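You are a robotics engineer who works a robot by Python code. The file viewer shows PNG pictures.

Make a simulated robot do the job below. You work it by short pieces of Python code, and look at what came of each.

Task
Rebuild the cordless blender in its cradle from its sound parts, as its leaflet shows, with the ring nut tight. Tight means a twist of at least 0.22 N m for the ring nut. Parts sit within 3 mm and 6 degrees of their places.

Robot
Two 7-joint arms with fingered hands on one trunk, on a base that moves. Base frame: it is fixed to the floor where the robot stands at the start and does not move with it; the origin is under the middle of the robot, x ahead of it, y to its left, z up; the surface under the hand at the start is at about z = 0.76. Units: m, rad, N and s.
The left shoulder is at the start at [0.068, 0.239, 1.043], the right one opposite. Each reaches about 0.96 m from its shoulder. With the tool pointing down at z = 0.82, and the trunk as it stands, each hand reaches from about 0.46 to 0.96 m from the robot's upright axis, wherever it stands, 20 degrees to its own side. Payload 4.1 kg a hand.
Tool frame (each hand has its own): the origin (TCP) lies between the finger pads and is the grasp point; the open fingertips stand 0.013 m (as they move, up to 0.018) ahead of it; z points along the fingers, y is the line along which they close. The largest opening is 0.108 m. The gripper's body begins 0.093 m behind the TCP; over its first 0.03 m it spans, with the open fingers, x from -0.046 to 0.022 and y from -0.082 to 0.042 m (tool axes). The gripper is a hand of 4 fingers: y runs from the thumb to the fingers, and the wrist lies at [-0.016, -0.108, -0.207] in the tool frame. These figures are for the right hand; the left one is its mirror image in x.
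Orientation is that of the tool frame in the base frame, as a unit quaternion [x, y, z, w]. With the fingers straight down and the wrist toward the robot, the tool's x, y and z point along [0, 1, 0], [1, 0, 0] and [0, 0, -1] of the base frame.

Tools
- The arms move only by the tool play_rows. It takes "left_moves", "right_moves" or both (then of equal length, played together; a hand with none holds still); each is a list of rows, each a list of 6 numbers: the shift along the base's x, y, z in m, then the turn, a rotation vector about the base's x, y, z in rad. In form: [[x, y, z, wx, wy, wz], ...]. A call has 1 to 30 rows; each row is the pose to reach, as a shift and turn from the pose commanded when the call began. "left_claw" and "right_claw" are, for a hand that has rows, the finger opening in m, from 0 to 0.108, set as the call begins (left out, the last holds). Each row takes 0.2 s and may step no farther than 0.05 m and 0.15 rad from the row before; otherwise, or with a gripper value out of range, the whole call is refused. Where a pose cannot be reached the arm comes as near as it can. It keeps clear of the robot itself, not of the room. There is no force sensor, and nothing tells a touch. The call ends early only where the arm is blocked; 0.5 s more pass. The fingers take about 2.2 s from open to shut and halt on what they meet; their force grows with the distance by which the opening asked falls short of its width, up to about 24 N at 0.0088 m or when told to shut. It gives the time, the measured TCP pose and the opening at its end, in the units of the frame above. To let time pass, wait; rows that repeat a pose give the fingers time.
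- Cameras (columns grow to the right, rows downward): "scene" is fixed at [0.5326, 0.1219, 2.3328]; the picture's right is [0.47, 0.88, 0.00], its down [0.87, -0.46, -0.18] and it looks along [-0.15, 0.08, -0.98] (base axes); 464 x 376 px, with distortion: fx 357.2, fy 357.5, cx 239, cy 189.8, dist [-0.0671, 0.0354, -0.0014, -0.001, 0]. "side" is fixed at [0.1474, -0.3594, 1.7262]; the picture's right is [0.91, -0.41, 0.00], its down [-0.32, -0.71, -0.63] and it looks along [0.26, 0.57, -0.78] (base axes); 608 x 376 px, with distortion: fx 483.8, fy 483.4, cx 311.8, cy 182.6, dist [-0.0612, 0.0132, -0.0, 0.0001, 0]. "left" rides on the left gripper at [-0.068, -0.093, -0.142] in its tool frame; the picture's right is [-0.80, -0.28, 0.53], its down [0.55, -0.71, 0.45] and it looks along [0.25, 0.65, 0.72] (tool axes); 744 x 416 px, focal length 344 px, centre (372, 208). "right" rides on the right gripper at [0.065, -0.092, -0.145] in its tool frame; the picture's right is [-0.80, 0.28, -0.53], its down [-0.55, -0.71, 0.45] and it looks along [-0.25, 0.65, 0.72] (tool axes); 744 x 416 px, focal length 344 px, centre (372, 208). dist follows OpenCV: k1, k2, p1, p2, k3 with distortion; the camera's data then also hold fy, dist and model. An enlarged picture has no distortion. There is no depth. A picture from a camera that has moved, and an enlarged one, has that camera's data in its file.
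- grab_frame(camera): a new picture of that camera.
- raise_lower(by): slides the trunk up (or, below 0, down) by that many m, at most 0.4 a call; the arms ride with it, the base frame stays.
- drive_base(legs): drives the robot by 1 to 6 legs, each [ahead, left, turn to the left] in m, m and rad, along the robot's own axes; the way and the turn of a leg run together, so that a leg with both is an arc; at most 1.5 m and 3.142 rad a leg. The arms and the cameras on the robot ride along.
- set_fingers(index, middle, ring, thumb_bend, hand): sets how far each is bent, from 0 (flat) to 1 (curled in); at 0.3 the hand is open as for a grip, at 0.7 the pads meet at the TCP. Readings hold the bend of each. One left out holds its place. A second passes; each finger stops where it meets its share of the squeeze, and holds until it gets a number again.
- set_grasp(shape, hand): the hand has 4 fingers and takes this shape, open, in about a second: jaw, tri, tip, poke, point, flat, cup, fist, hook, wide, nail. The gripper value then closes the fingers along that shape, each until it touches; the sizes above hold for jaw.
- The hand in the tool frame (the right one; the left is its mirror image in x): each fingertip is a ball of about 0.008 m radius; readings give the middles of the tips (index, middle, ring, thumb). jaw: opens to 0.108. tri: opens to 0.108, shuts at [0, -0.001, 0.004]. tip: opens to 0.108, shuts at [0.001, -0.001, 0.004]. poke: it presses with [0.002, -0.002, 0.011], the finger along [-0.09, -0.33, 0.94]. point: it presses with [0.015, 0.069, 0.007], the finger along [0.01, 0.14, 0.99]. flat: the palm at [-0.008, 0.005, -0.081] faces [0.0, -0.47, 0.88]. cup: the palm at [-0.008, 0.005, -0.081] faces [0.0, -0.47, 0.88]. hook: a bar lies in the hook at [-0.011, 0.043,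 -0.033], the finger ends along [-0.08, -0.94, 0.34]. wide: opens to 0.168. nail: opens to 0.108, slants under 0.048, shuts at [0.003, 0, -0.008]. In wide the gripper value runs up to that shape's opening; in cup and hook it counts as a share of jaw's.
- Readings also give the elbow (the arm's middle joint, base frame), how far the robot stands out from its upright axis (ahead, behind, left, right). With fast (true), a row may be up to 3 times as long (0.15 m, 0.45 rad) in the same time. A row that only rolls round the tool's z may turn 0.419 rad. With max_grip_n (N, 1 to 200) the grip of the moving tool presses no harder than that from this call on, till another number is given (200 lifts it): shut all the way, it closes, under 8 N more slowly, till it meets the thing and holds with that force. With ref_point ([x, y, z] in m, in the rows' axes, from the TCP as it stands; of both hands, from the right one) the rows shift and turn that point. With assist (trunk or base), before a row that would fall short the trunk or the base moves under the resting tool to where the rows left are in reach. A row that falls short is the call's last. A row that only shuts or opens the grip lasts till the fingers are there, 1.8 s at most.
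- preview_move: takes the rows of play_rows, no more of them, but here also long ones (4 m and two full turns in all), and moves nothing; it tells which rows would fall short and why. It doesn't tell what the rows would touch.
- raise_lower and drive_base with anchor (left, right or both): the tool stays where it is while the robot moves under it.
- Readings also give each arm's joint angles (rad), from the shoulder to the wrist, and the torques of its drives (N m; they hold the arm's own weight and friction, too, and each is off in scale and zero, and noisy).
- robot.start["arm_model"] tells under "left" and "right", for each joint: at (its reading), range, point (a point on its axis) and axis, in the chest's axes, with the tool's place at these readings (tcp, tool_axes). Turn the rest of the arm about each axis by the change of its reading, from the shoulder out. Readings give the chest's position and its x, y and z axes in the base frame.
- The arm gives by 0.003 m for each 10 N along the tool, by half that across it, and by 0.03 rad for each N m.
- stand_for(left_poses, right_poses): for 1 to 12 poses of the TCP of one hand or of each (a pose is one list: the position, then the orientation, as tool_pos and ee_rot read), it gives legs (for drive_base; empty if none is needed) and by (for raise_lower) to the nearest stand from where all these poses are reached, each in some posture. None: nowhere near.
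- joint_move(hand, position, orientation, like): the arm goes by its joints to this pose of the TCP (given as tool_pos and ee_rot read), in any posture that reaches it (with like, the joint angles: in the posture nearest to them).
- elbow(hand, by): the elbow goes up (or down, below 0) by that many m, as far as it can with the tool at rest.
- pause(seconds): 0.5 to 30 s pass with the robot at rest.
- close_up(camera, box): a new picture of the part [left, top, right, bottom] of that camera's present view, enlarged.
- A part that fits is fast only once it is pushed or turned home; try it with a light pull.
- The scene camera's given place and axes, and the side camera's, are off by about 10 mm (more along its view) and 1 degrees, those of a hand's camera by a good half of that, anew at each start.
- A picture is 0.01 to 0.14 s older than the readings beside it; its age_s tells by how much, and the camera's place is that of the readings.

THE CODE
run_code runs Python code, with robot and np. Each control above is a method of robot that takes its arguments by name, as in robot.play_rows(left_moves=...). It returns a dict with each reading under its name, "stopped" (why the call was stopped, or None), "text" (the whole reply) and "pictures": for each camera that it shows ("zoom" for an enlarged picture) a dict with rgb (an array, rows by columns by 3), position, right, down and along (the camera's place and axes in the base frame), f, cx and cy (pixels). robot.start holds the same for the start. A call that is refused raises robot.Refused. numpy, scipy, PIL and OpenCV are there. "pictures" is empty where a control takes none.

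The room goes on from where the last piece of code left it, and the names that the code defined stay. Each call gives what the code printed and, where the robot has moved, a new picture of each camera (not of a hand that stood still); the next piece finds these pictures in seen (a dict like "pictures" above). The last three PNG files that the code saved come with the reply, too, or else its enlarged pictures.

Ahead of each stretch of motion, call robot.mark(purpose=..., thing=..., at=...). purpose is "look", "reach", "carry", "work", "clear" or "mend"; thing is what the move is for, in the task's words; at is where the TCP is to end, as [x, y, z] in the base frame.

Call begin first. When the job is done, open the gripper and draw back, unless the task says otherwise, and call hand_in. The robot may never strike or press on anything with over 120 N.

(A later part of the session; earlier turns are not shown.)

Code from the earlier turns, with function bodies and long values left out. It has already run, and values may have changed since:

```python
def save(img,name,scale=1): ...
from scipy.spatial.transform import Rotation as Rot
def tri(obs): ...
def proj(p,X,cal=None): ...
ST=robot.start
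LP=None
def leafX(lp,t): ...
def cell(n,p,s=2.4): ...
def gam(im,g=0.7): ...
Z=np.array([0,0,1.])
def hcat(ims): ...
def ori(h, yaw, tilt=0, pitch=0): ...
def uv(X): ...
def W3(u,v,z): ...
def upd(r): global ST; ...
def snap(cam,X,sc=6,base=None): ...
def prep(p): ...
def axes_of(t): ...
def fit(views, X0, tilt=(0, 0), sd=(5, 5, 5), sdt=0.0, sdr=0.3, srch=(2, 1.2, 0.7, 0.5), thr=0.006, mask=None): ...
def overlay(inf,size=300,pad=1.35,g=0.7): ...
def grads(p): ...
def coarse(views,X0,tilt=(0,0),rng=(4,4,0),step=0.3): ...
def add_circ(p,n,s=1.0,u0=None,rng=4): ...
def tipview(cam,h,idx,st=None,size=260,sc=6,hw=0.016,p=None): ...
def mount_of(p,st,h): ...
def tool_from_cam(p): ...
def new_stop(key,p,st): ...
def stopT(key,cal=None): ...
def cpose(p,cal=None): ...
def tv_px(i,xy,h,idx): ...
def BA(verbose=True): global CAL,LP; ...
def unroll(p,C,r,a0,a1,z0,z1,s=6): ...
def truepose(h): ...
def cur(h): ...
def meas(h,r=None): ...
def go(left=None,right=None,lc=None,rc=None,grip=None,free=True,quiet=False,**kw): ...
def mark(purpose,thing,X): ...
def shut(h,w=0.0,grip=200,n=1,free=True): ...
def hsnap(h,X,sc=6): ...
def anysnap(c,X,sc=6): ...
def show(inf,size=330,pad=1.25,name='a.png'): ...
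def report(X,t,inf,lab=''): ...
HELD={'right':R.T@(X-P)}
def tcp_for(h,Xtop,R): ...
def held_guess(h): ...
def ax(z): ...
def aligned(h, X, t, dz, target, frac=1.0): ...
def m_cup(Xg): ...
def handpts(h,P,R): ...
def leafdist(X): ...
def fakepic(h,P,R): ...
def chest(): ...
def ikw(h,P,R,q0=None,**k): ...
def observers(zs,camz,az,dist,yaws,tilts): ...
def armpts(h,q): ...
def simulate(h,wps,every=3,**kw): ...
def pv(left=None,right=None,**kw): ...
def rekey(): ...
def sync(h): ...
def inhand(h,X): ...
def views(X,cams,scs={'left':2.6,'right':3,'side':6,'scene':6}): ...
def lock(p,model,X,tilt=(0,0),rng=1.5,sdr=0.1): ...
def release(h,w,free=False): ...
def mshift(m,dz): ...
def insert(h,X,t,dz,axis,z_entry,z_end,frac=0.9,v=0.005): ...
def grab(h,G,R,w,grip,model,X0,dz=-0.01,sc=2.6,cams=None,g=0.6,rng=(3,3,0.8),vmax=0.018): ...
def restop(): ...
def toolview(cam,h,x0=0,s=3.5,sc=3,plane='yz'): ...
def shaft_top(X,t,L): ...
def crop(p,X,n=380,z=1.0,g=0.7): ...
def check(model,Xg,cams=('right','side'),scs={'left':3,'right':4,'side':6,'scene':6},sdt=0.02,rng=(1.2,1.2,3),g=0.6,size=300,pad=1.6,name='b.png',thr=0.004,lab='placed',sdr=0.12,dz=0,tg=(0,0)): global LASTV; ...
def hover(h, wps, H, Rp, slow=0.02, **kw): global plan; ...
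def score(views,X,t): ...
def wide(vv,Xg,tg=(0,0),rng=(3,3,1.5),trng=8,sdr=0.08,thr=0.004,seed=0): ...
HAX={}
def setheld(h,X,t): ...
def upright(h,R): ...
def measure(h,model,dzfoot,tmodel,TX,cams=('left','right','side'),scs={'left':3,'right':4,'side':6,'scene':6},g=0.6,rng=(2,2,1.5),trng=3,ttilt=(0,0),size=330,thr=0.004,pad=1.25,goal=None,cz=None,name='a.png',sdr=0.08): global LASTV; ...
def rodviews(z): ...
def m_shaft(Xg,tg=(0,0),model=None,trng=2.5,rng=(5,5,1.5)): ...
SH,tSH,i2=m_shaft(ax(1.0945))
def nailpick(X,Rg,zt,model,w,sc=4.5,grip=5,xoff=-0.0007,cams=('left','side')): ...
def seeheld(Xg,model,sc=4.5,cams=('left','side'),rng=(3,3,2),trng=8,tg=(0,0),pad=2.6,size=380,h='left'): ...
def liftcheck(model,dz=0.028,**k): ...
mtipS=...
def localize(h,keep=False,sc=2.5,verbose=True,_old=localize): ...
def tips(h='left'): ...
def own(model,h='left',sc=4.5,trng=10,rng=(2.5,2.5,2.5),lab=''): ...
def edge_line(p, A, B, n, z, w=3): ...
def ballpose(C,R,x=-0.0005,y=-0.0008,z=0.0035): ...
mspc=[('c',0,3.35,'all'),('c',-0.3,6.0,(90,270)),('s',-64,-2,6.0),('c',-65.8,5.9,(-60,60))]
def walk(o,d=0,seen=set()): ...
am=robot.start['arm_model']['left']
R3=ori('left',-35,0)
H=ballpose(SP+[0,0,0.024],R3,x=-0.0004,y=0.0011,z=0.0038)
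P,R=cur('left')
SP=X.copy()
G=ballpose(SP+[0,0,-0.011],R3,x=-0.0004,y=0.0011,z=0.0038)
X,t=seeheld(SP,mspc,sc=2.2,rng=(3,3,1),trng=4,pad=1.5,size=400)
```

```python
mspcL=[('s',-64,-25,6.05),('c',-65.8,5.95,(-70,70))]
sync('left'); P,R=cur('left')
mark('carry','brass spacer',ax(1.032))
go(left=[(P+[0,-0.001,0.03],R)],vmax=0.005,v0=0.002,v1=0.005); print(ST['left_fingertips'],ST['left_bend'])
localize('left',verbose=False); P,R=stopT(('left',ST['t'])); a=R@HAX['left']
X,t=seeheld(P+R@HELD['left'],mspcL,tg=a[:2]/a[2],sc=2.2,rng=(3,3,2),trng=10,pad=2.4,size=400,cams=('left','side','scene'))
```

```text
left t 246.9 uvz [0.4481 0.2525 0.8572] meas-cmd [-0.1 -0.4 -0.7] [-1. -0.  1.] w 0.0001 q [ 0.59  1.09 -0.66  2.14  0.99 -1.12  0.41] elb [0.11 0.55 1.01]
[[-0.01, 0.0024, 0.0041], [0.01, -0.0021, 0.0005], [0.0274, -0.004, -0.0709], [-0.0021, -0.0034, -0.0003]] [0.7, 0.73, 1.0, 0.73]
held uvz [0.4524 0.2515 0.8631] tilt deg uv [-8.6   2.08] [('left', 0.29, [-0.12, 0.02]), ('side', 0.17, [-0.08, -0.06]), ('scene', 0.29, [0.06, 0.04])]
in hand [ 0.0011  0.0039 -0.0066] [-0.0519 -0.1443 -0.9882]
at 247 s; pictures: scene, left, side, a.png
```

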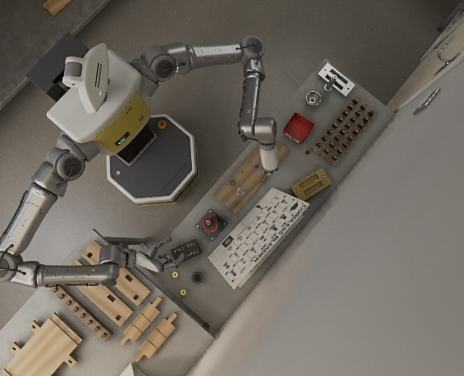

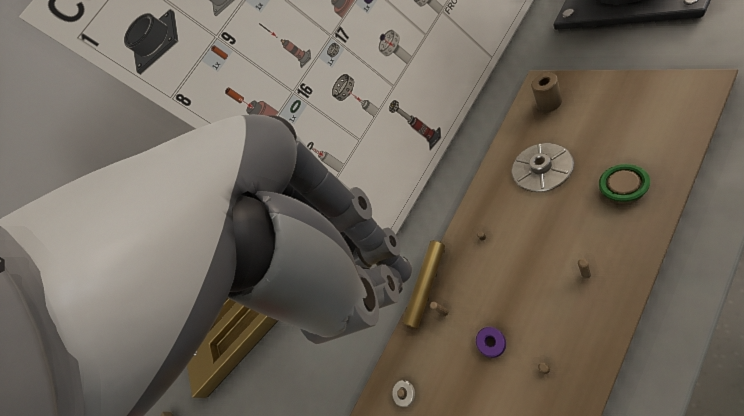

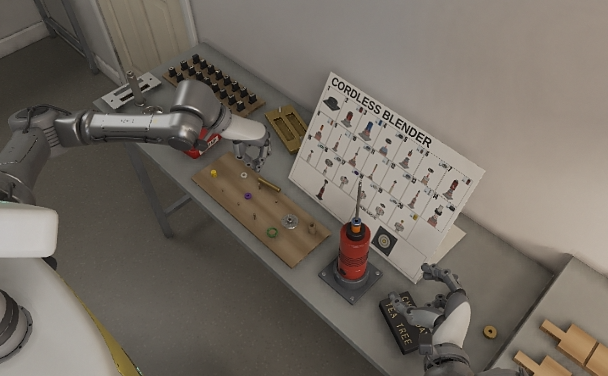

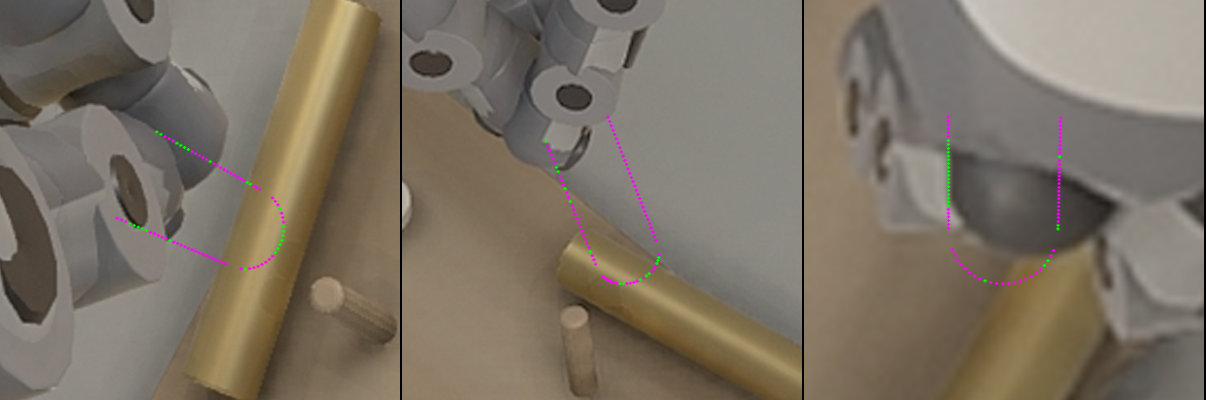

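```python
Xg=W3(0.47,0.235,0.7735)
pl=hsnap('left',Xg,3.2); ps=snap('side',Xg,6)
save(hcat([crop(pl,Xg,416,1.0),crop(ps,Xg,416,1.6)]),'a.png')
```

```text
at 247 s; pictures: a.png
```

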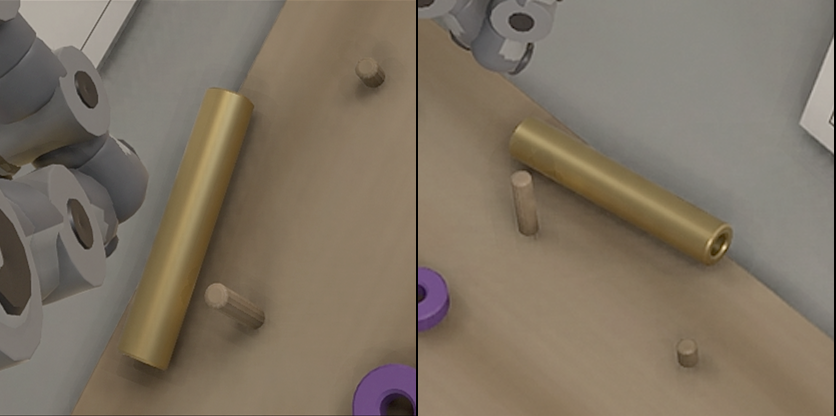

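```python
_cpose0=globals().get('_cpose0',cpose)
def cpose(p,cal=None):
    o,R=_cpose0(p,cal)
    if 'Wq' in p: return p['Wq'].T@o,p['Wq'].T@R
    return o,R
def frame_of(a):
    a=np.array(a,float)/np.linalg.norm(a); e1=np.cross(Z if abs(a[2])<0.9 else [0,1,0],a); e1/=np.linalg.norm(e1); return np.c_[e1,np.cross(a,e1),a]
def widea(vv,Xg,ag,rng=(3,3,3),trng=8,**k):
    Q=frame_of(ag); v2=[]
    for p,m in vv:
        q=dict(p); q['Wq']=Q; v2.append((q,m))
    X,t,inf=wide(v2,Q.T@Xg,(0,0),rng=rng,trng=trng,**k)
    return Q@X,Q@axes_of(t)[2],inf
def px(p,X,n,z,xy): return proj(p,X)[0]+(np.array(xy)-n/2)/z
A,_=tri([(pl,px(pl,Xg,416,1,(231,93))),(ps,px(ps,Xg,416,1.6,(717-418,245)))]); print(uv(A),_)
B,_=tri([(pl,px(pl,Xg,416,1,(146,357))),(ps,px(ps,Xg,416,1.6,(522-418,137)))]); print(uv(B),_,np.linalg.norm(A-B))
PG,_=tri([(pl,px(pl,Xg,416,1,(217,296))),(ps,px(ps,Xg,416,1.6,(522-418,178)))]); print('peg top',uv(PG),_)
mH={'left':[('s',-31,31,6.0),('c',33,5.8,(-70,70)),('c',-33,5.8,(-70,70))],'side':[('s',-31,31,6.0),('c',33,3.35,'all'),('c',-33,5.8,(-70,70))]}
C,a,inf=widea([(pl,mH['left']),(ps,mH['side'])],(A+B)/2,A-B,rng=(2,2,2),trng=4)
print(uv(C),uv(a),[(i['frac'],i['dr']) for i in inf],uv(C+a*0.0333),uv(C-a*0.0333))
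pc=snap('side',leafX(LP,np.array([[50+3*200.5+110,120+213.5+105]]))[0],6)
c11=cell(11,pc,1.8)
save(hcat([overlay(i,378,1.2) for i in inf]+[gam(c11)]),'a.png')
```

```text
[0.4774 0.2075 0.7754] [0.00019821261464640565, 0.00019821261464648444]
[0.4662 0.2718 0.7751] [0.00023443349027706258, 0.000234433490277004] 0.06521861236064053
peg top [0.4504 0.2521 0.7887] [0.00019627916967928773, 0.000196279169679135]
[0.4722 0.2407 0.7749] [ 0.1752 -0.9844 -0.0153] [(np.float64(0.8773584905660378), array([-0.02, -0.08,  0.02])), (np.float64(0.8450704225352113), array([-0.06, -0.03,  0.01]))] [0.478  0.2079 0.7744] [0.4664 0.2735 0.7754]
at 247 s; pictures: a.png
```

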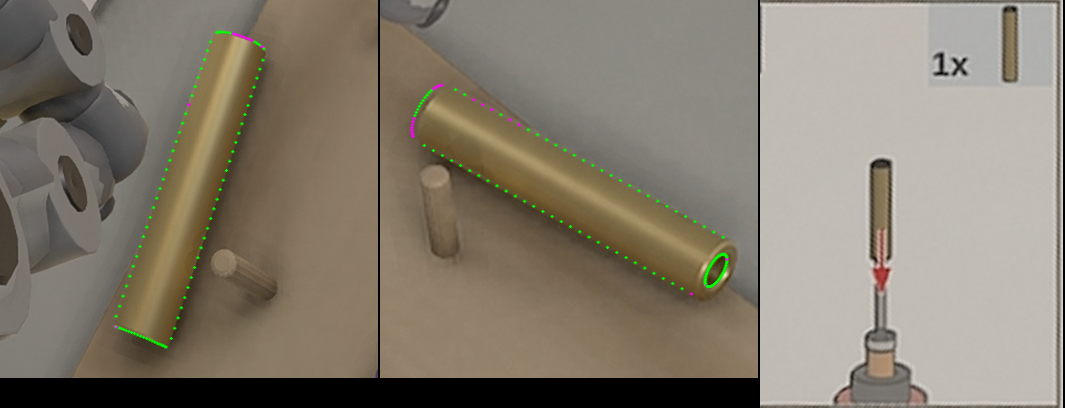

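```python
SPC,SPA=C.copy(),a.copy()
Rn=ori('left',10.1,0)
Gn=SPC+SPA*0.004; Gn[2]=0.7675
print('leaf',leafdist(handpts('left',Gn,Rn)).min())
q,e,m,_=ikw('left',Gn,Rn,w0=1.0); print(q.round(2),e,np.min(m))
for yaw in (-30,-15,0,15,30):
    qq=q.copy(); out=[]
    for s in np.linspace(0,1,8)[1:]:
        P=Gn+(ax(1.14)-Gn)*s; R=ori('left',10+(yaw-10)*s,90*s); qq,e,m,_=ikw('left',P,R,qq,w0=1.0)
    a_=armpts('left',qq); print(yaw,qq.round(1),round(e,3),np.min(m).round(2),uv(a_[0]).round(2),uv(a_[3]).round(2),end=' | ')
    qq,e,m,_=ikw('left',ax(1.01),R,qq,w0=1.0); print(qq.round(1),round(e,3),np.min(m).round(2),leafdist(handpts('left',ax(1.01),R)).min().round(3))
```

```text
leaf 0.01681971505252228
[ 0.49  0.73 -0.74  1.98  0.31 -1.47  1.13] 0.0006382548245182863 0.5290520481558016
-30 [ 0.8  0.3 -0.3  2.   1.5 -1.   1.2] 0.0 0.55 [0.22 0.31 0.91] [0.44 0.16 1.12] | [ 0.6  0.3 -0.3  1.9  1.6 -1.   0.8] 0.0 0.65 0.109
-15 [ 0.7  0.3 -0.3  2.1  1.  -1.   1.5] 0.0 0.37 [0.19 0.3  0.87] [0.38 0.15 1.12] | [ 0.5  0.3 -0.4  2.1  1.1 -0.8  1.2] 0.0 0.46 0.115
0 [ 0.6  0.1 -0.4  2.3  0.5 -1.   1.7] 0.0 0.26 [0.17 0.25 0.84] [0.32 0.13 1.12] | [ 0.3  0.2 -0.5  2.2  0.6 -0.8  1.5] 0.0 0.36 0.125
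15 [ 0.5  0.  -0.5  2.3  0.1 -1.1  1.8] 0.0 0.22 [0.14 0.21 0.83] [0.27 0.1  1.12] | [ 0.3  0.1 -0.6  2.2  0.  -0.8  1.7] 0.0 0.35 0.13
30 [ 0.5 -0.  -0.6  2.2 -0.4 -1.2  2. ] 0.0 0.26 [0.14 0.18 0.83] [0.23 0.05 1.12] | [ 0.2  0.  -0.7  2.1 -0.5 -0.8  2.1] 0.0 0.41 0.135
at 247 s; pictures: none, as the robot has not moved
```

```python
mark('mend','brass spacer',Gn)
upd(robot.set_grasp(shape='nail',hand='left')); restop(); sync('left')
Hn=Gn+[0,0,0.026]-Rn@np.array([-0.0007,-0.0008,0])
P,R=cur('left')
go(left=[(np.r_[Hn[:2],0.83],Rn),(Hn,Rn)],lc=0.023,vmax=0.015,v1=0.004,rnd=0.012,acc=0.006,nmin=10)
localize('left',verbose=False); P,R=stopT(('left',ST['t'])); print(uv(P),ST['left_fingertips'])
pl=hsnap('left',SPC+[0,0,0.012],3); ps=snap('side',SPC+[0,0,0.012],6)
C,a,inf=widea([(pl,mH['left']),(ps,mH['side'])],SPC,SPA,rng=(2,2,2),trng=3)
print(uv(C),uv(a),[(i['frac'],i['dr']) for i in inf],'in tool',inhand('left',C),R.T@a)
save(hcat([crop(pl,SPC+[0,0,0.012],416,1.1),crop(ps,SPC+[0,0,0.02],416,1.8)]),'a.png')
```

```text
left t 250.8 uvz [0.4737 0.238  0.7941] meas-cmd [0.1 0.4 0.7] [ 4. -0.  1.] w 0.0229 q [ 0.56  0.8  -0.78  2.05  0.37 -1.52  1.19] elb [0.13 0.47 0.92]
[0.4738 0.2385 0.7934] [[-0.0021, 0.0186, -0.0077], [0.009, -0.0039, -0.0507], [0.0269, -0.0084, -0.0602], [0.0007, -0.0201, -0.0098]]
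[0.4728 0.2413 0.7738] [ 0.1697 -0.9855 -0.0063] [(np.float64(0.5849056603773585), array([ 0.09, -0.01,  0.  ])), (np.float64(0.7323943661971831), array([-0.06, -0.06,  0.01]))] in tool [ 0.0028 -0.0005  0.0196] [-1.     -0.005   0.0028]
at 251 s; pictures: scene, left, side, a.png
```

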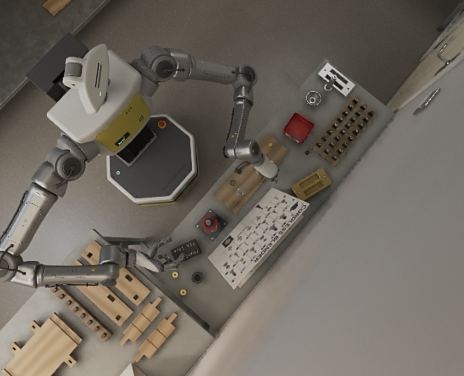

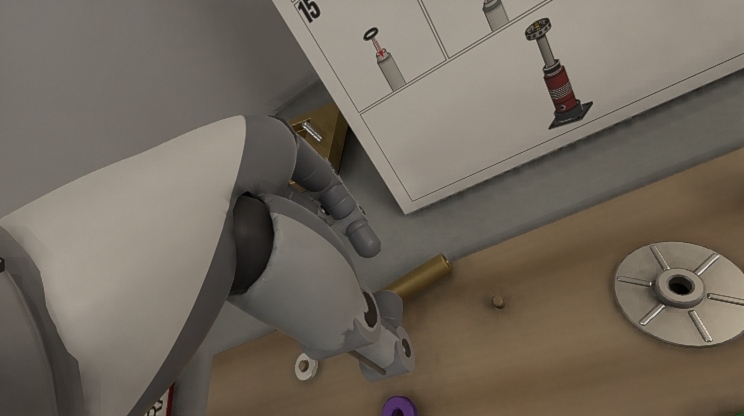

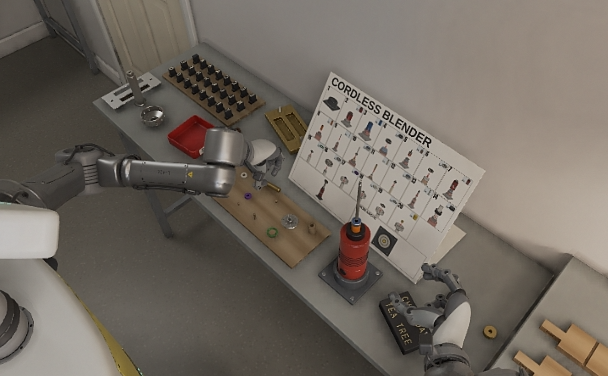

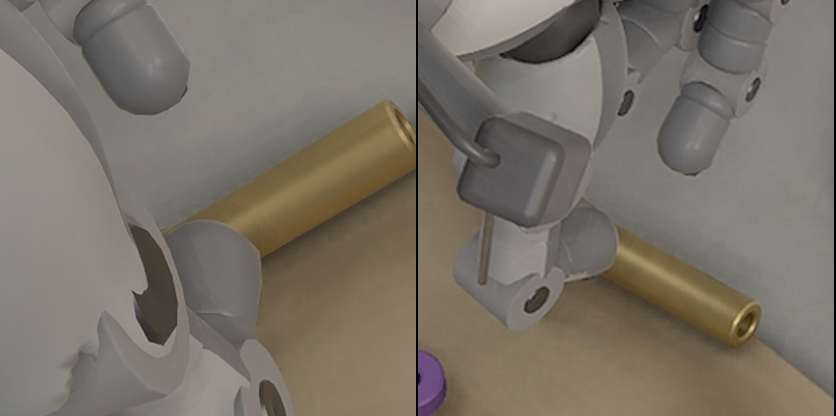

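```python
SPC=np.array([*C[:2],0.7738]); SPA=a*[1,1,0]; SPA/=np.linalg.norm(SPA)
sync('left'); P,R=cur('left')
G=SPC+SPA*0.0035-Rn@np.array([-0.0007,-0.0008,0]); G[2]=0.7652
go(left=[(G+[0,0,0.012],Rn),(G,Rn)],vmax=0.007,v0=0.004,v1=0.002,rnd=0.005,acc=0.004,free=False)
tips(); localize('left',verbose=False); print('true',uv(stopT(('left',ST['t']))[0]),inhand('left',SPC))
shut('left',0.0,grip=5,n=4,free=False); tips()
localize('left',verbose=False); P,R=stopT(('left',ST['t']))
pl=hsnap('left',SPC,3); ps=snap('side',SPC,6); pc=snap('scene',SPC,6)
mH2={'left':[('s',10,31,6.0),('c',33,5.8,(-70,70))],'side':[('s',10,31,6.0),('c',33,3.35,'all')]}
C,a,inf=widea([(pl,mH2['left']),(ps,mH2['side'])],SPC,SPA,rng=(3,3,2),trng=6)
print(uv(C),uv(a),[(i['frac'],i['dr']) for i in inf],'in tool',inhand('left',C),R.T@a)
save(hcat([crop(pl,SPC,400,1.1),crop(ps,SPC+[0,0,0.01],400,1.8),crop(pc,SPC,400,3)]),'a.png')
```

```text
left t 252.1 uvz [0.4741 0.2386 0.7652] meas-cmd [ 0.4 -1.3  2.1] [-5.  4. -1.] w 0.0235 q [ 0.53  0.78 -0.79  1.99  0.34 -1.46  1.18] elb [0.13 0.47 0.92]
   tips [-0.0021, 0.0186, -0.0077] [0.0007, -0.0201, -0.0098] dist 0.0387 bend [0.7, 0.93, 0.95, 0.3] tq [14.71  9.6   6.75  3.9  -1.15  0.38 -0.03]
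no leaflet
true [0.4745 0.2374 0.7673] [ 0.0041 -0.0009 -0.0065]
left t 254.0 uvz [0.4741 0.2386 0.7652] meas-cmd [ 0.8 -1.4  1.7] [-5.  4. -1.] w 0.01 q [ 0.53  0.78 -0.79  1.99  0.34 -1.46  1.18] elb [0.13 0.47 0.92]
   tips [-0.003, 0.0103, -0.008] [-0.0005, -0.0136, -0.0098] dist 0.0239 bend [0.73, 0.98, 1.0, 0.3] tq [14.5   9.86  7.17  3.94 -1.19  0.14 -0.04]
no leaflet
[0.4711 0.2393 0.7752] [ 0.199  -0.9787  0.0499] [(np.float64(0.45614035087719296), array([0.06, 0.01])), (np.float64(0.6774193548387096), array([-0.02, -0.09]))] in tool [ 0.0027 -0.0035 -0.0083] [-0.9985  0.0255 -0.048 ]
at 254 s; pictures: scene, left, side, a.png
```

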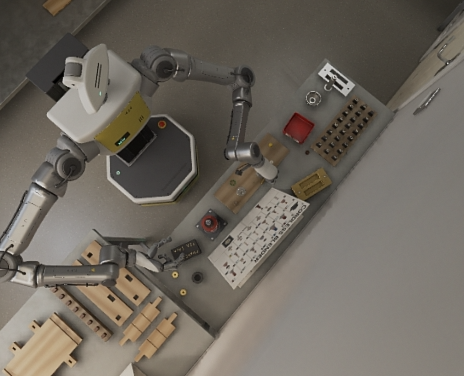

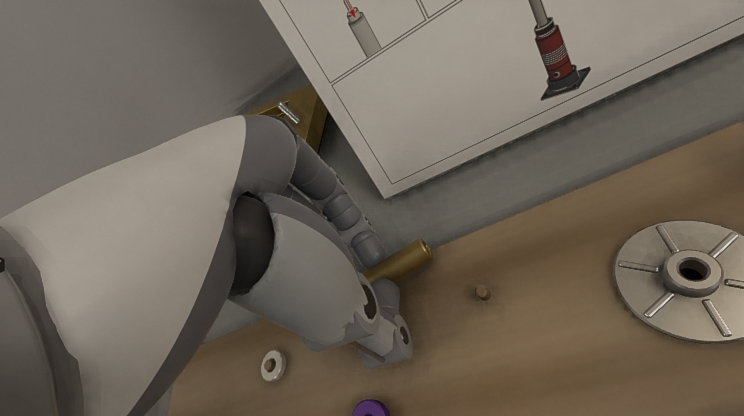

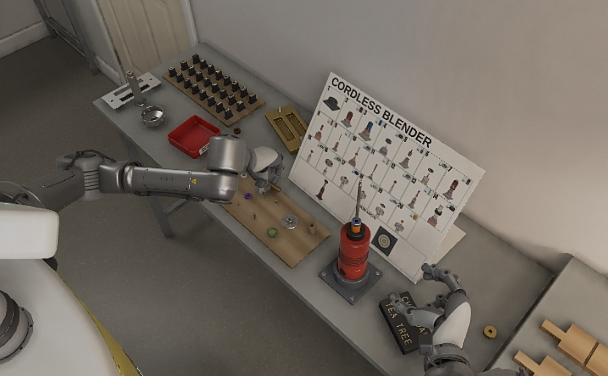

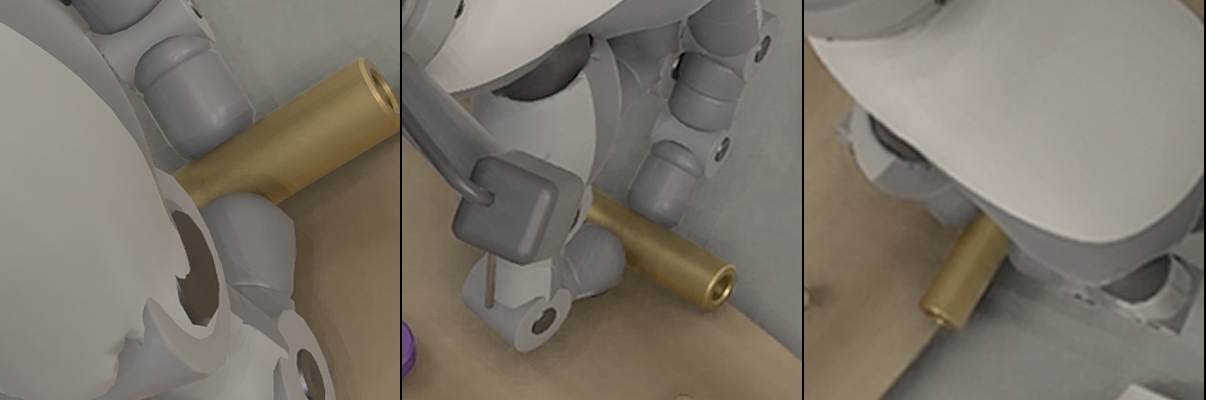

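```python
def seeH(model,cams=('left','side'),scs={'left':3,'side':6,'scene':6,'right':4},rng=(2.5,2.5,2.5),trng=8,name='a.png',size=380,pad=1.8,h='left',sdr=0.05):
    P,R=stopT((h,ST['t'])); Xg=P+R@HELD[h]; ag=R@HAX[h]; vs=views(Xg,cams,scs); get=lambda m,c: m.get(c) if isinstance(m,dict) else m
    C,a,inf=widea([(vs[c],get(model,c)) for c in cams],Xg,ag,rng=rng,trng=trng,sdr=sdr)
    HELD[h]=R.T@(C-P); HAX[h]=R.T@a
    print('t',ST['t'],'C',uv(C),'a',uv(a),[(i['p']['cam'],round(float(i['frac']),2)) for i in inf],'in tool',(HELD[h]*1e3).round(1),HAX[h].round(3))
    if name: save(hcat([overlay(i,size,pad) for i in inf]),name)
    return C,a
P,R=stopT(('left',ST['t'])); HELD['left']=R.T@(C-P); HAX['left']=R.T@a
mark('carry','brass spacer',ax(1.01))
P,R=cur('left'); go(left=[(P+[0,0,0.014],R)],vmax=0.004,v0=0.003,v1=0.003,nmin=5); tips()
C,a=seeH(mH2)
```

```text
left t 255.5 uvz [0.4743 0.2384 0.7788] meas-cmd [ 0.5 -0.8 -1.4] [-3.  3. -1.] w 0.0094 q [ 0.54  0.78 -0.78  2.01  0.35 -1.48  1.18] elb [0.13 0.47 0.92]
   tips [-0.003, 0.0103, -0.008] [-0.0005, -0.0136, -0.0098] dist 0.0239 bend [0.73, 1.0, 1.0, 0.31] tq [16.97 11.24  8.84  4.47 -1.46  0.41 -0.06]
t 255.5 C [0.4709 0.2396 0.7866] a [ 0.1496 -0.9848  0.0884] [('left', 0.96), ('side', 0.66)] in tool [ 1.8 -3.1 -7.8] [-0.996 -0.025 -0.088]
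at 256 s; pictures: scene, left, side, a.png
```

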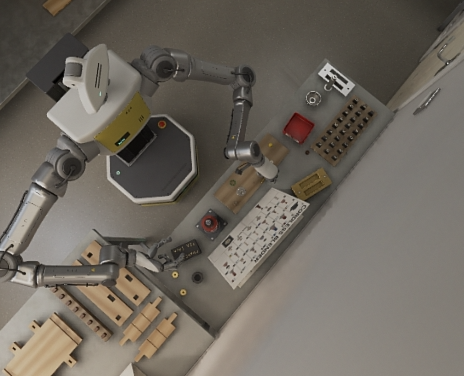

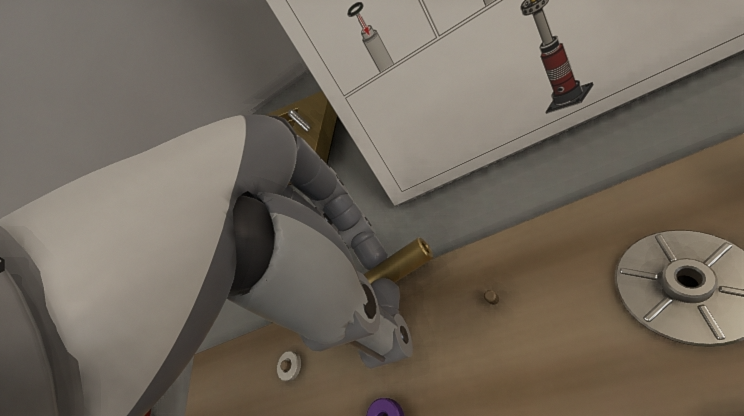

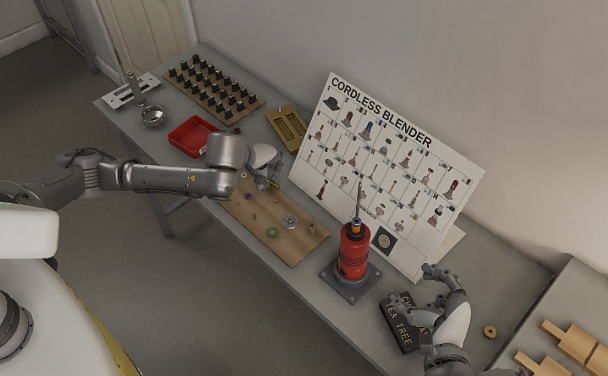

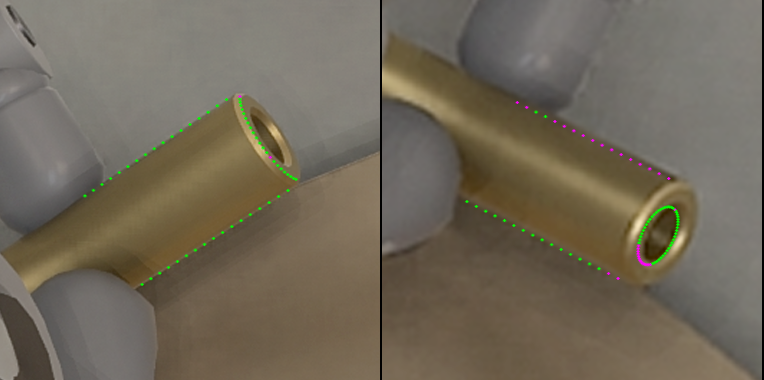

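```python
P,R=cur('left')
wps=[(W3(0.465,0.232,0.81),ori('left',8,8)),(W3(0.445,0.19,0.85),ori('left',-8,45)),(W3(0.43,0.14,0.90),ori('left',-20,80))]
simulate('left',wps,every=4,vmax=0.025,wmax=0.09); pv(left=wps,vmax=0.025,wmax=0.09)
go(left=wps,vmax=0.025,wmax=0.09,v0=0.005,v1=0.008,acc=0.006); tips()
localize('left',verbose=False)
mV={'left':[('s',10,31,6.0),('c',33,3.35,'all'),('c',32.7,6.0,(90,270))],'side':[('s',10,31,6.0),('c',33,3.35,'all'),('s',-31,-12,6.0)]}
C,a=seeH(mV,trng=12)
```

```text
3 [0.46  0.221 0.82 ] leaf 0.022 e 0.0 q [ 0.4  0.9 -0.6  2.1  0.6 -1.2  1.1] elbow [0.09 0.5  0.93] fore [0.3  0.25 0.99] wrist [0.35 0.29 1.01]
7 [0.45  0.2   0.841] leaf 0.036 e 0.0 q [ 0.4  0.9 -0.5  2.1  1.  -1.   1. ] elbow [0.07 0.52 0.93] fore [0.31 0.3  1.  ] wrist [0.35 0.34 1.  ]
11 [0.441 0.175 0.865] leaf 0.055 e 0.0 q [ 0.3  0.9 -0.4  2.   1.4 -0.8  0.7] elbow [0.06 0.52 0.92] fore [0.33 0.33 1.  ] wrist [0.37 0.37 0.97]
15 [0.432 0.148 0.892] leaf 0.065 e 0.0 q [ 0.3  0.8 -0.2  1.9  1.8 -0.9  0.5] elbow [0.07 0.48 0.89] fore [0.36 0.35 0.98] wrist [0.39 0.38 0.93]
17 [0.43 0.14 0.9 ] leaf 0.068 e 0.0 q [ 0.3  0.7 -0.2  1.8  1.9 -1.   0.5] elbow [0.07 0.47 0.88] fore [0.37 0.35 0.97] wrist [0.4  0.37 0.92]
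18 rows: ['every row is in reach']
left t 260.0 uvz [0.431  0.1388 0.8988] meas-cmd [ 1.  -1.3 -1.2] [-2.  2.  3.] w 0.0059 q [ 0.34  0.73 -0.23  1.83  1.93 -0.92  0.46] elb [0.07 0.48 0.88]
   tips [-0.0029, 0.0096, -0.0072] [-0.0009, -0.0125, -0.009] dist 0.0221 bend [0.73, 1.0, 1.0, 0.29] tq [14.88 12.36  7.45  5.51  0.4   0.78 -0.1 ]
t 260.0 C [0.4316 0.1446 0.8981] a [-0.0852 -0.1227  0.9888] [('left', 0.65), ('side', 0.97)] in tool [ 2.8 -1.7 -4.4] [-0.999 -0.039 -0.026]
at 260 s; pictures: scene, left, side, a.png
```

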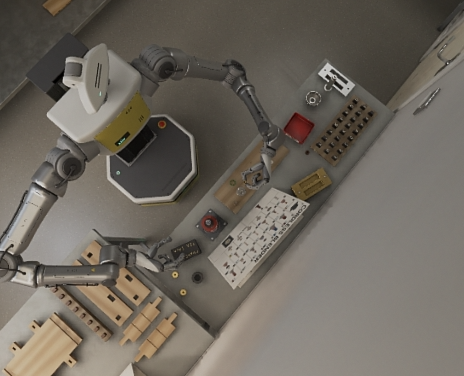

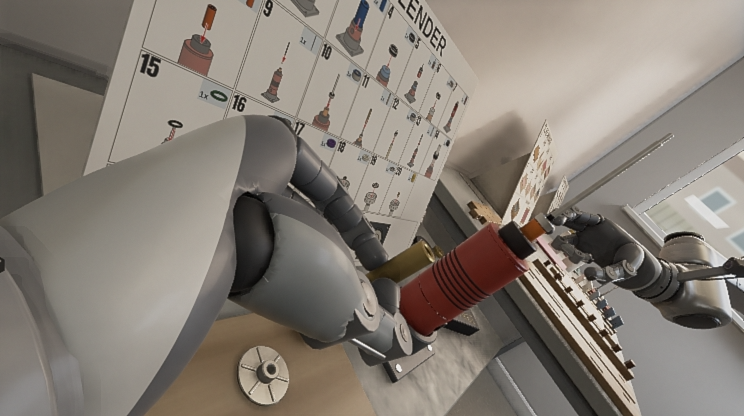

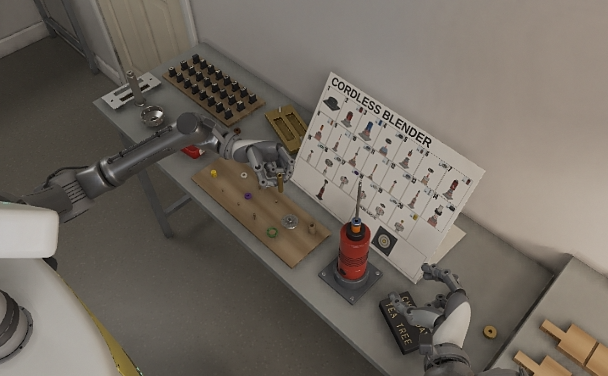

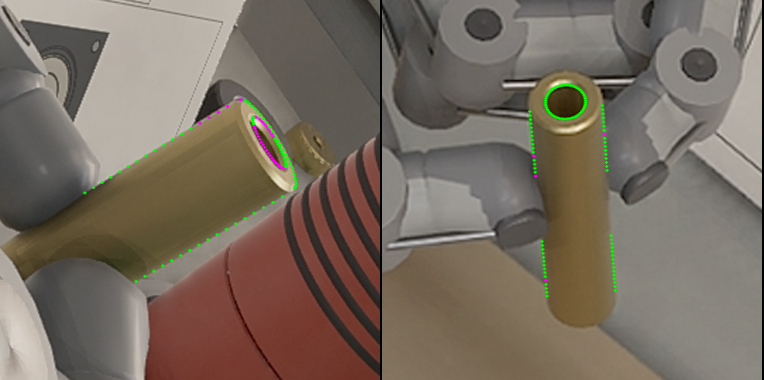

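```python
def toolcrop(p,Xt,n=400,hw=0.03):
    # picture of own hand camera, re-sampled about a tool-frame point
    P,R=stopT(p['stop']); X=P+R@np.array(Xt); o,_=cpose(p); ppm=p['f']/np.linalg.norm(X-o); return crop(p,X,n,n/(2*hw)/ppm)
Xt=[-0.012,-0.002,-0.007]; P,R=stopT(('left',ST['t']))
p2=hsnap('left',P+R@np.array(Xt),3)
ps=snap('side',P,6); pr=hsnap('right',P,6)
save(hcat([toolcrop(pl,Xt),toolcrop(p2,Xt),crop(pr,P,400,2.2)]),'a.png')
for p in (pl,p2):
    P,R=stopT(p['stop']); C_,a_,inf=widea([(p,[('s',10,31,6.0),('c',32.7,6.0,(-70,70)),('c',33,3.35,'all')])],P+R@np.array([0.002,-0.002,-0.007]),R@np.array([-1,0,-0.04]),rng=(3,3,3),trng=6,sdr=0.01)
    print((R.T@(C_-P)*1e3).round(1),(R.T@a_).round(3),inf[0]['frac'])
```

```text
[ 2.1 -2.7 -8.1] [-0.998 -0.04  -0.051] 0.896551724137931
[ 3.1 -4.  -8.2] [-0.999  0.012  0.051] 0.8189655172413793
at 260 s; pictures: a.png
```

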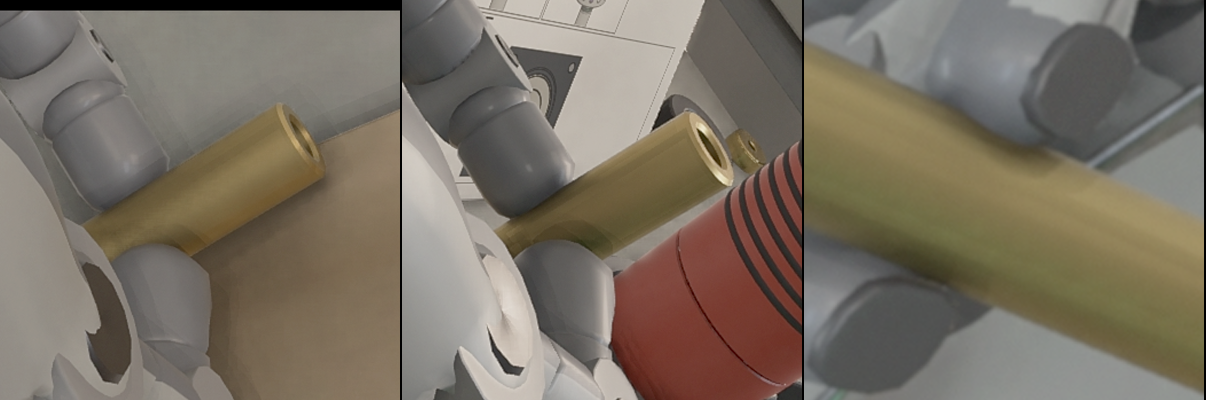

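```python
localize('right',verbose=False)
mV['right']=[('s',-31,31,6.0),('c',33,5.9,(-70,70)),('c',-33,5.9,(-70,70))]
C,a=seeH(mV,cams=('left','side','right'),scs={'left':3,'side':6,'right':3},trng=8,pad=1.3,size=330)
sync('left')
Rp=upright('left',ori('left',-25,90)); print(np.degrees(Rot.from_matrix(ori('left',-25,90).T@Rp).as_rotvec()))
print(uv(SH))
H=tcp_for('left',SH+[0,0,0.0333+0.008],Rp)
wps=[(W3(0.425,0.04,1.10),ori('left',-24,88))]
simulate('left',wps+[(H+[0,0,0.035],Rp),(H,Rp)],every=5)
```

```text
t 260.0 C [0.4314 0.1452 0.8979] a [-0.077  -0.1358  0.9877] [('left', 0.63), ('side', 0.68), ('right', 0.61)] in tool [ 3.2 -2.  -4.8] [-1.    -0.027 -0.016]
[-0.      0.9177 -1.5584]
[ 0.4288 -0.075   1.095 ]
4 [0.427 0.068 1.044] leaf 0.137 e 0.0 q [ 0.5  0.7 -0.3  2.   1.8 -0.8  0.9] elbow [0.13 0.47 0.92] fore [0.36 0.29 1.08] wrist [0.41 0.3  1.04]
9 [ 0.428 -0.064  1.164] leaf 0.189 e 0.0 q [ 0.9  0.6 -0.5  2.1  1.5 -0.7  1.4] elbow [0.23 0.39 0.97] fore [0.35 0.16 1.17] wrist [0.42 0.17 1.15]
12 [ 0.429 -0.08   1.139] leaf 0.176 e 0.0 q [ 0.8  0.6 -0.5  2.   1.4 -0.7  1.4] elbow [0.23 0.38 0.95] fore [0.36 0.14 1.14] wrist [0.42 0.15 1.13]
at 260 s; pictures: a.png
```

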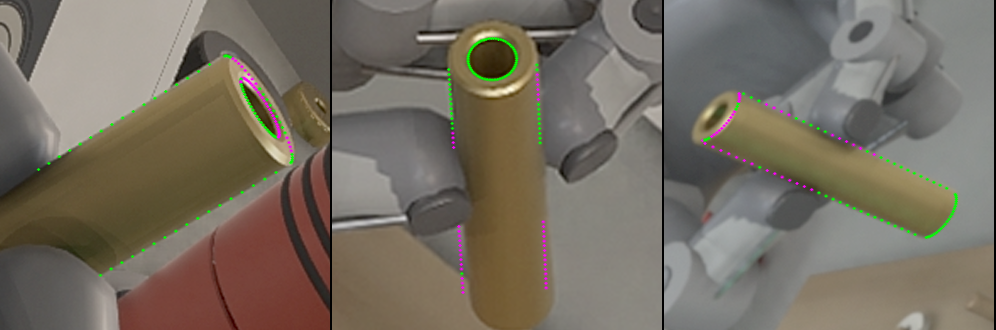

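```python
mark('carry','brass spacer',tcp_for('left',ax(0.975+0.0333),Rp))
hover('left',[(W3(0.427,0.02,1.11),ori('left',-24,88))],H,Rp,slow=0.012,vmax=0.032,v0=0.008); tips()
# switch to top-origin description
HELD['left']=HELD['left']+HAX['left']*0.033
mS={'left':[('c',0,3.35,'all'),('c',-0.3,6.0,(-70,70)),('s',-23,-2,6.0)],'side':[('c',0,3.35,'all'),('s',-64,-2,6.0),('c',-65.8,5.9,(-60,60))],'right':[('s',-64,-40,6.0),('c',-66,3.35,'all'),('c',-65.8,5.9,(90,270))]}
tS={'side':mtipS['side'],'right':mtipS['right']}
X,t=measure('left',mS,-0.0663,tS,SH,cams=('left','side','right'),scs={'left':2.2,'side':6,'right':2.2},rng=(3,3,3),trng=6,size=380,cz=1.115)
```

```text
left t 264.4 uvz [ 0.4291 -0.0785  1.1378] meas-cmd [ 0.4  1.8 -1.6] [ 0.  1. -3.] w 0.0056 q [ 0.84  0.59 -0.54  2.05  1.44 -0.65  1.39] elb [0.23 0.39 0.96]
   tips [-0.0029, 0.0096, -0.0072] [-0.0009, -0.0125, -0.009] dist 0.0221 bend [0.73, 1.0, 1.0, 0.29] tq [20.17  6.87  7.84  2.81 -0.67  1.36 -0.11]
  lock side [0. 0. 0.] 0.92;  lock right [0.  0.1 0. ] 0.91;
held uvz [ 0.428  -0.0742  1.1688] tilt deg uv [-2.73 -0.55] [('left', 0.61, [0.07, -0.06, -0.16]), ('side', 0.94, [-0.02, 0.1, 0.14]), ('right', 0.43, [0.1, 0.02, 0.01])]
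FOOT - TARGET mm [2.33 1.44 7.54]  vs guess [-1.6 -1.1  0. ] [-2.3 -1.6]
at 264 s; pictures: scene, left, side, a.png
```

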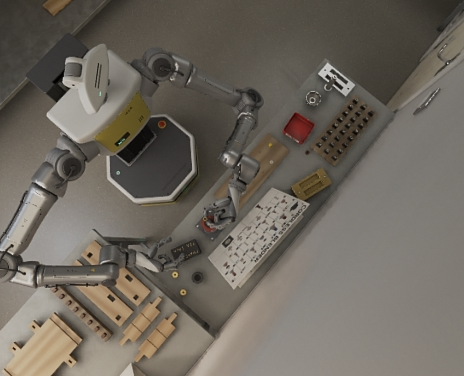

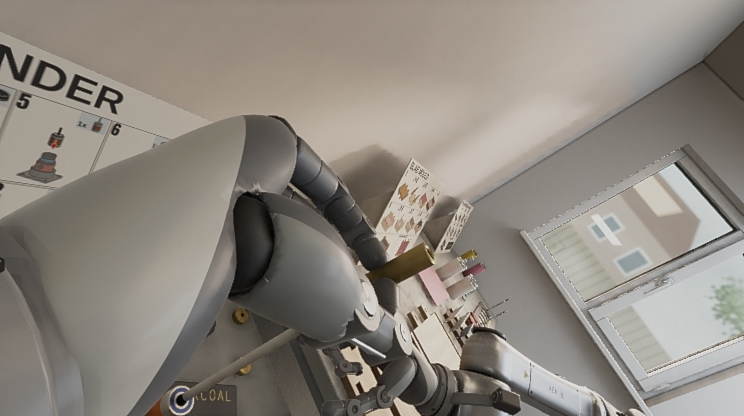

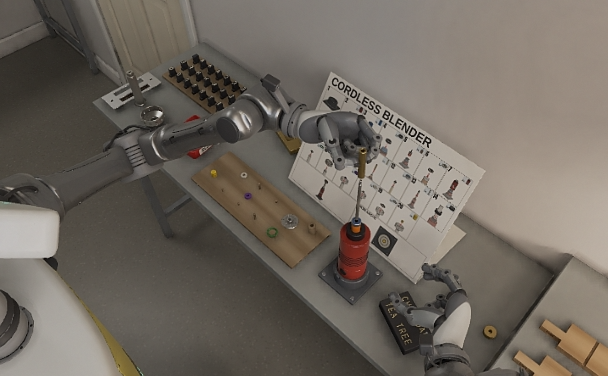

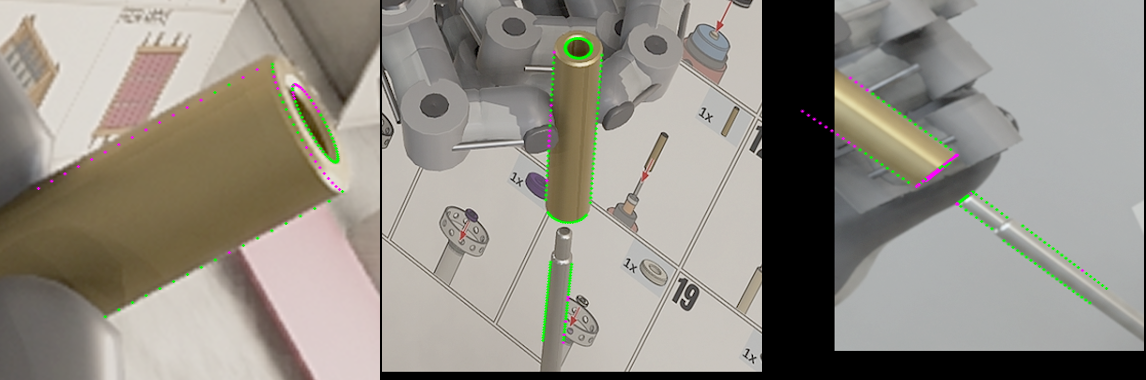

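```python
mS2=dict(mS); mS2['right']=[('s',-64.5,-45,6.0),('c',-66.3,5.5,(-50,50))]
X,t=measure('left',mS2,-0.0663,tS,SH,cams=('left','side','right'),scs={'left':2.2,'side':6,'right':4},rng=(1.5,1.5,1.5),trng=2,size=380,cz=1.105,pad=1.0)
print(uv(cpose(LASTV['right'])[0]),uv(cpose(LASTV['left'])[0]))
```

```text
lock side [ 0. -0. -0.] 0.87;  lock right [-0.   0.1  0. ] 0.88;
held uvz [ 0.4281 -0.0742  1.1688] tilt deg uv [-2.65 -0.55] [('left', 0.68, [0.13, -0.08, -0.07]), ('side', 0.94, [-0.03, 0.11, 0.11]), ('right', 0.52, [0.09, -0.01])]
FOOT - TARGET mm [2.27 1.44 7.57]  vs guess [ 0.1 -0.   0. ] [0.1 0. ]
[ 0.2848 -0.3134  1.0975] [0.4134 0.0961 1.2058]
at 264 s; pictures: a.png
```

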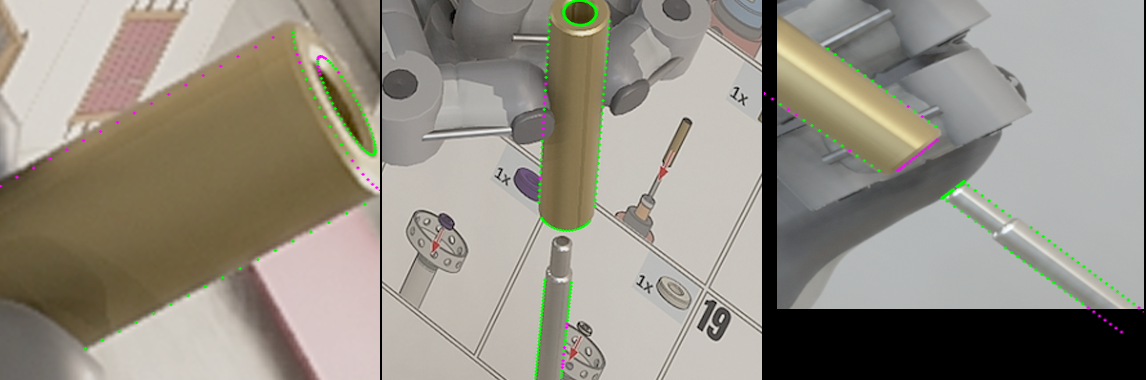

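```python
insert('left',X,t,-0.0663,SH,1.0985,1.070,frac=0.9,v=0.005); tips()
localize('left',verbose=False); P,R=stopT(('left',ST['t'])); a=R@HAX['left']
mS3={'left':mS['left'],'side':mS['side'],'right':[('s',-64.5,-25,6.0),('c',-66.3,5.8,(90,270))]}
X,t=check(mS3,P+R@HELD['left'],cams=('side','right'),scs={'side':6,'right':2.2},rng=(2.5,2.5,3),tg=a[:2]/a[2],dz=-0.05,size=380,pad=1.5)
print('foot',uv(X-0.0663*axes_of(t)[2]),'in hand',inhand('left',X),HELD['left'])
```

```text
left t 266.5 uvz [ 0.4283 -0.0796  1.1054] meas-cmd [-1.9 -1.4  0.9] [-0.  0.  1.] w 0.0066 q [ 0.79  0.58 -0.56  2.04  1.44 -0.63  1.36] elb [0.21 0.39 0.94]
   tips [-0.0029, 0.0096, -0.0072] [-0.0009, -0.0125, -0.009] dist 0.0221 bend [0.73, 1.0, 1.0, 0.3] tq [19.34  6.99  8.1   3.85 -0.73  1.3  -0.04]
placed uvz [ 0.4264 -0.0773  1.1368] tilt deg uv [-1.25 -2.07] [('side', 0.85, [0.02, 0.07, 0.15]), ('right', 0.59, [0.27, 0.13])]
foot [ 0.4279 -0.075   1.0706] in hand [-0.0288 -0.0037 -0.0027] [-0.0299 -0.0039 -0.0037]
at 267 s; pictures: scene, left, side, b.png
```

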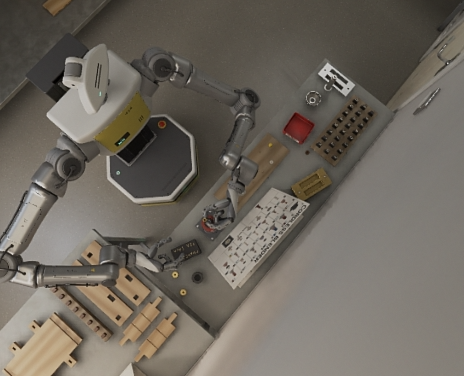

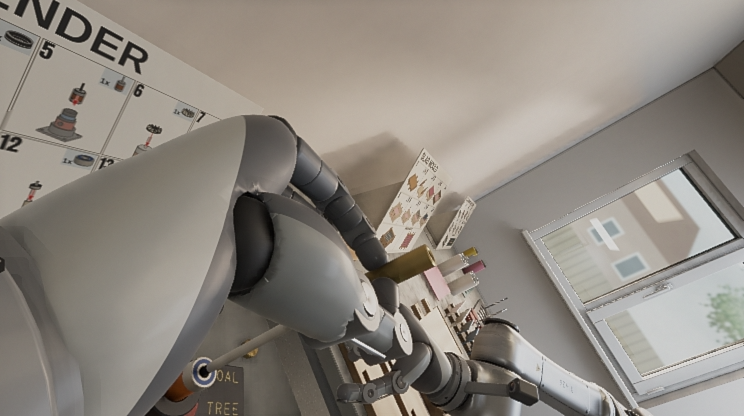

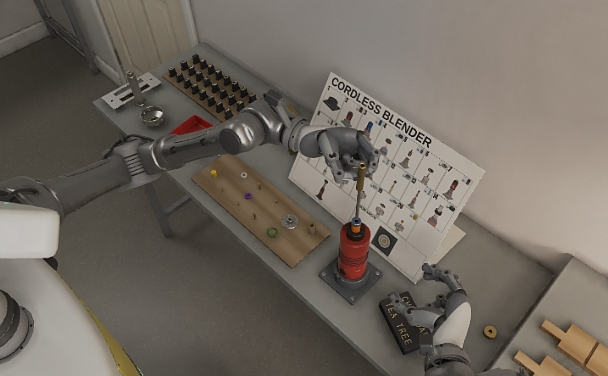

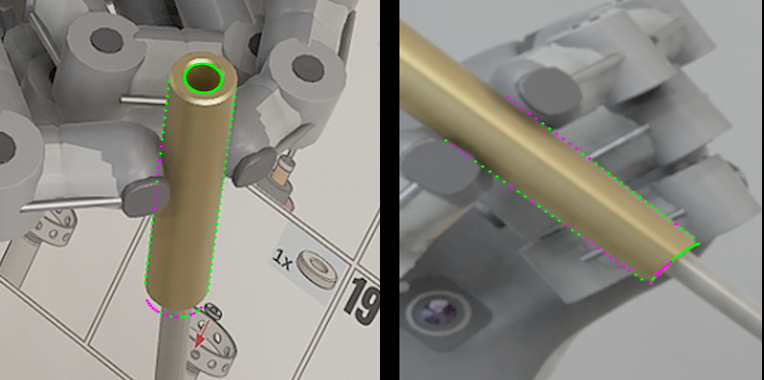

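```python
P,R=cur('left'); d=W3(0.0013,0.0009,0)
wps=[(P+d+[0,0,-0.02],R),(P+d+[0,0,-0.0980],R)]
simulate('left',wps,every=6,vmax=0.011)
go(left=wps,vmax=0.011,v0=0.003,v1=0.002,acc=0.003,rnd=0.005,free=False); tips()
localize('left',verbose=False); P,R=stopT(('left',ST['t'])); print('true',uv(P))
mS4={'side':[('c',0,3.35,'all'),('c',-0.3,6.0,(90,270)),('s',-64,-2,6.0)],'right':[('s',-64.5,-2,6.0),('c',-0.3,6.0,(90,270)),('c',-65.8,5.9,(-60,60))]}
X,t=check(mS4,ax(1.0412),cams=('side','right'),scs={'side':6,'right':2.2},rng=(2,2,4),dz=-0.04,size=420,pad=1.6)
```

```text
5 [ 0.43  -0.079  1.04 ] leaf 0.125 e 0.0 q [ 0.7  0.6 -0.6  2.   1.5 -0.6  1.1] elbow [0.19 0.39 0.91] fore [0.36 0.14 1.06] wrist [0.42 0.15 1.03]
8 [ 0.43  -0.079  1.007] leaf 0.109 e 0.0 q [ 0.7  0.5 -0.6  1.9  1.6 -0.6  1. ] elbow [0.18 0.39 0.9 ] fore [0.37 0.14 1.03] wrist [0.42 0.15 1.  ]
left t 269.4 uvz [ 0.4296 -0.0787  1.0074] meas-cmd [-2.  -1.6  1.6] [-2. -3.  0.] w 0.0064 q [ 0.66  0.54 -0.6   1.96  1.56 -0.59  1.07] elb [0.18 0.39 0.9 ]
   tips [-0.0029, 0.0096, -0.0072] [-0.0009, -0.0125, -0.009] dist 0.0221 bend [0.73, 1.0, 1.0, 0.3] tq [17.43  6.85  6.43  4.06 -0.55  0.48 -0.15]
true [ 0.4279 -0.0799  1.0099]
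placed uvz [ 0.4277 -0.0757  1.0389] tilt deg uv [-1.   -0.52] [('side', 0.57, [0.05, 0.09, 0.11]), ('right', 0.75, [0.16, -0.13, -0.04])]
at 269 s; pictures: scene, left, side, b.png
```

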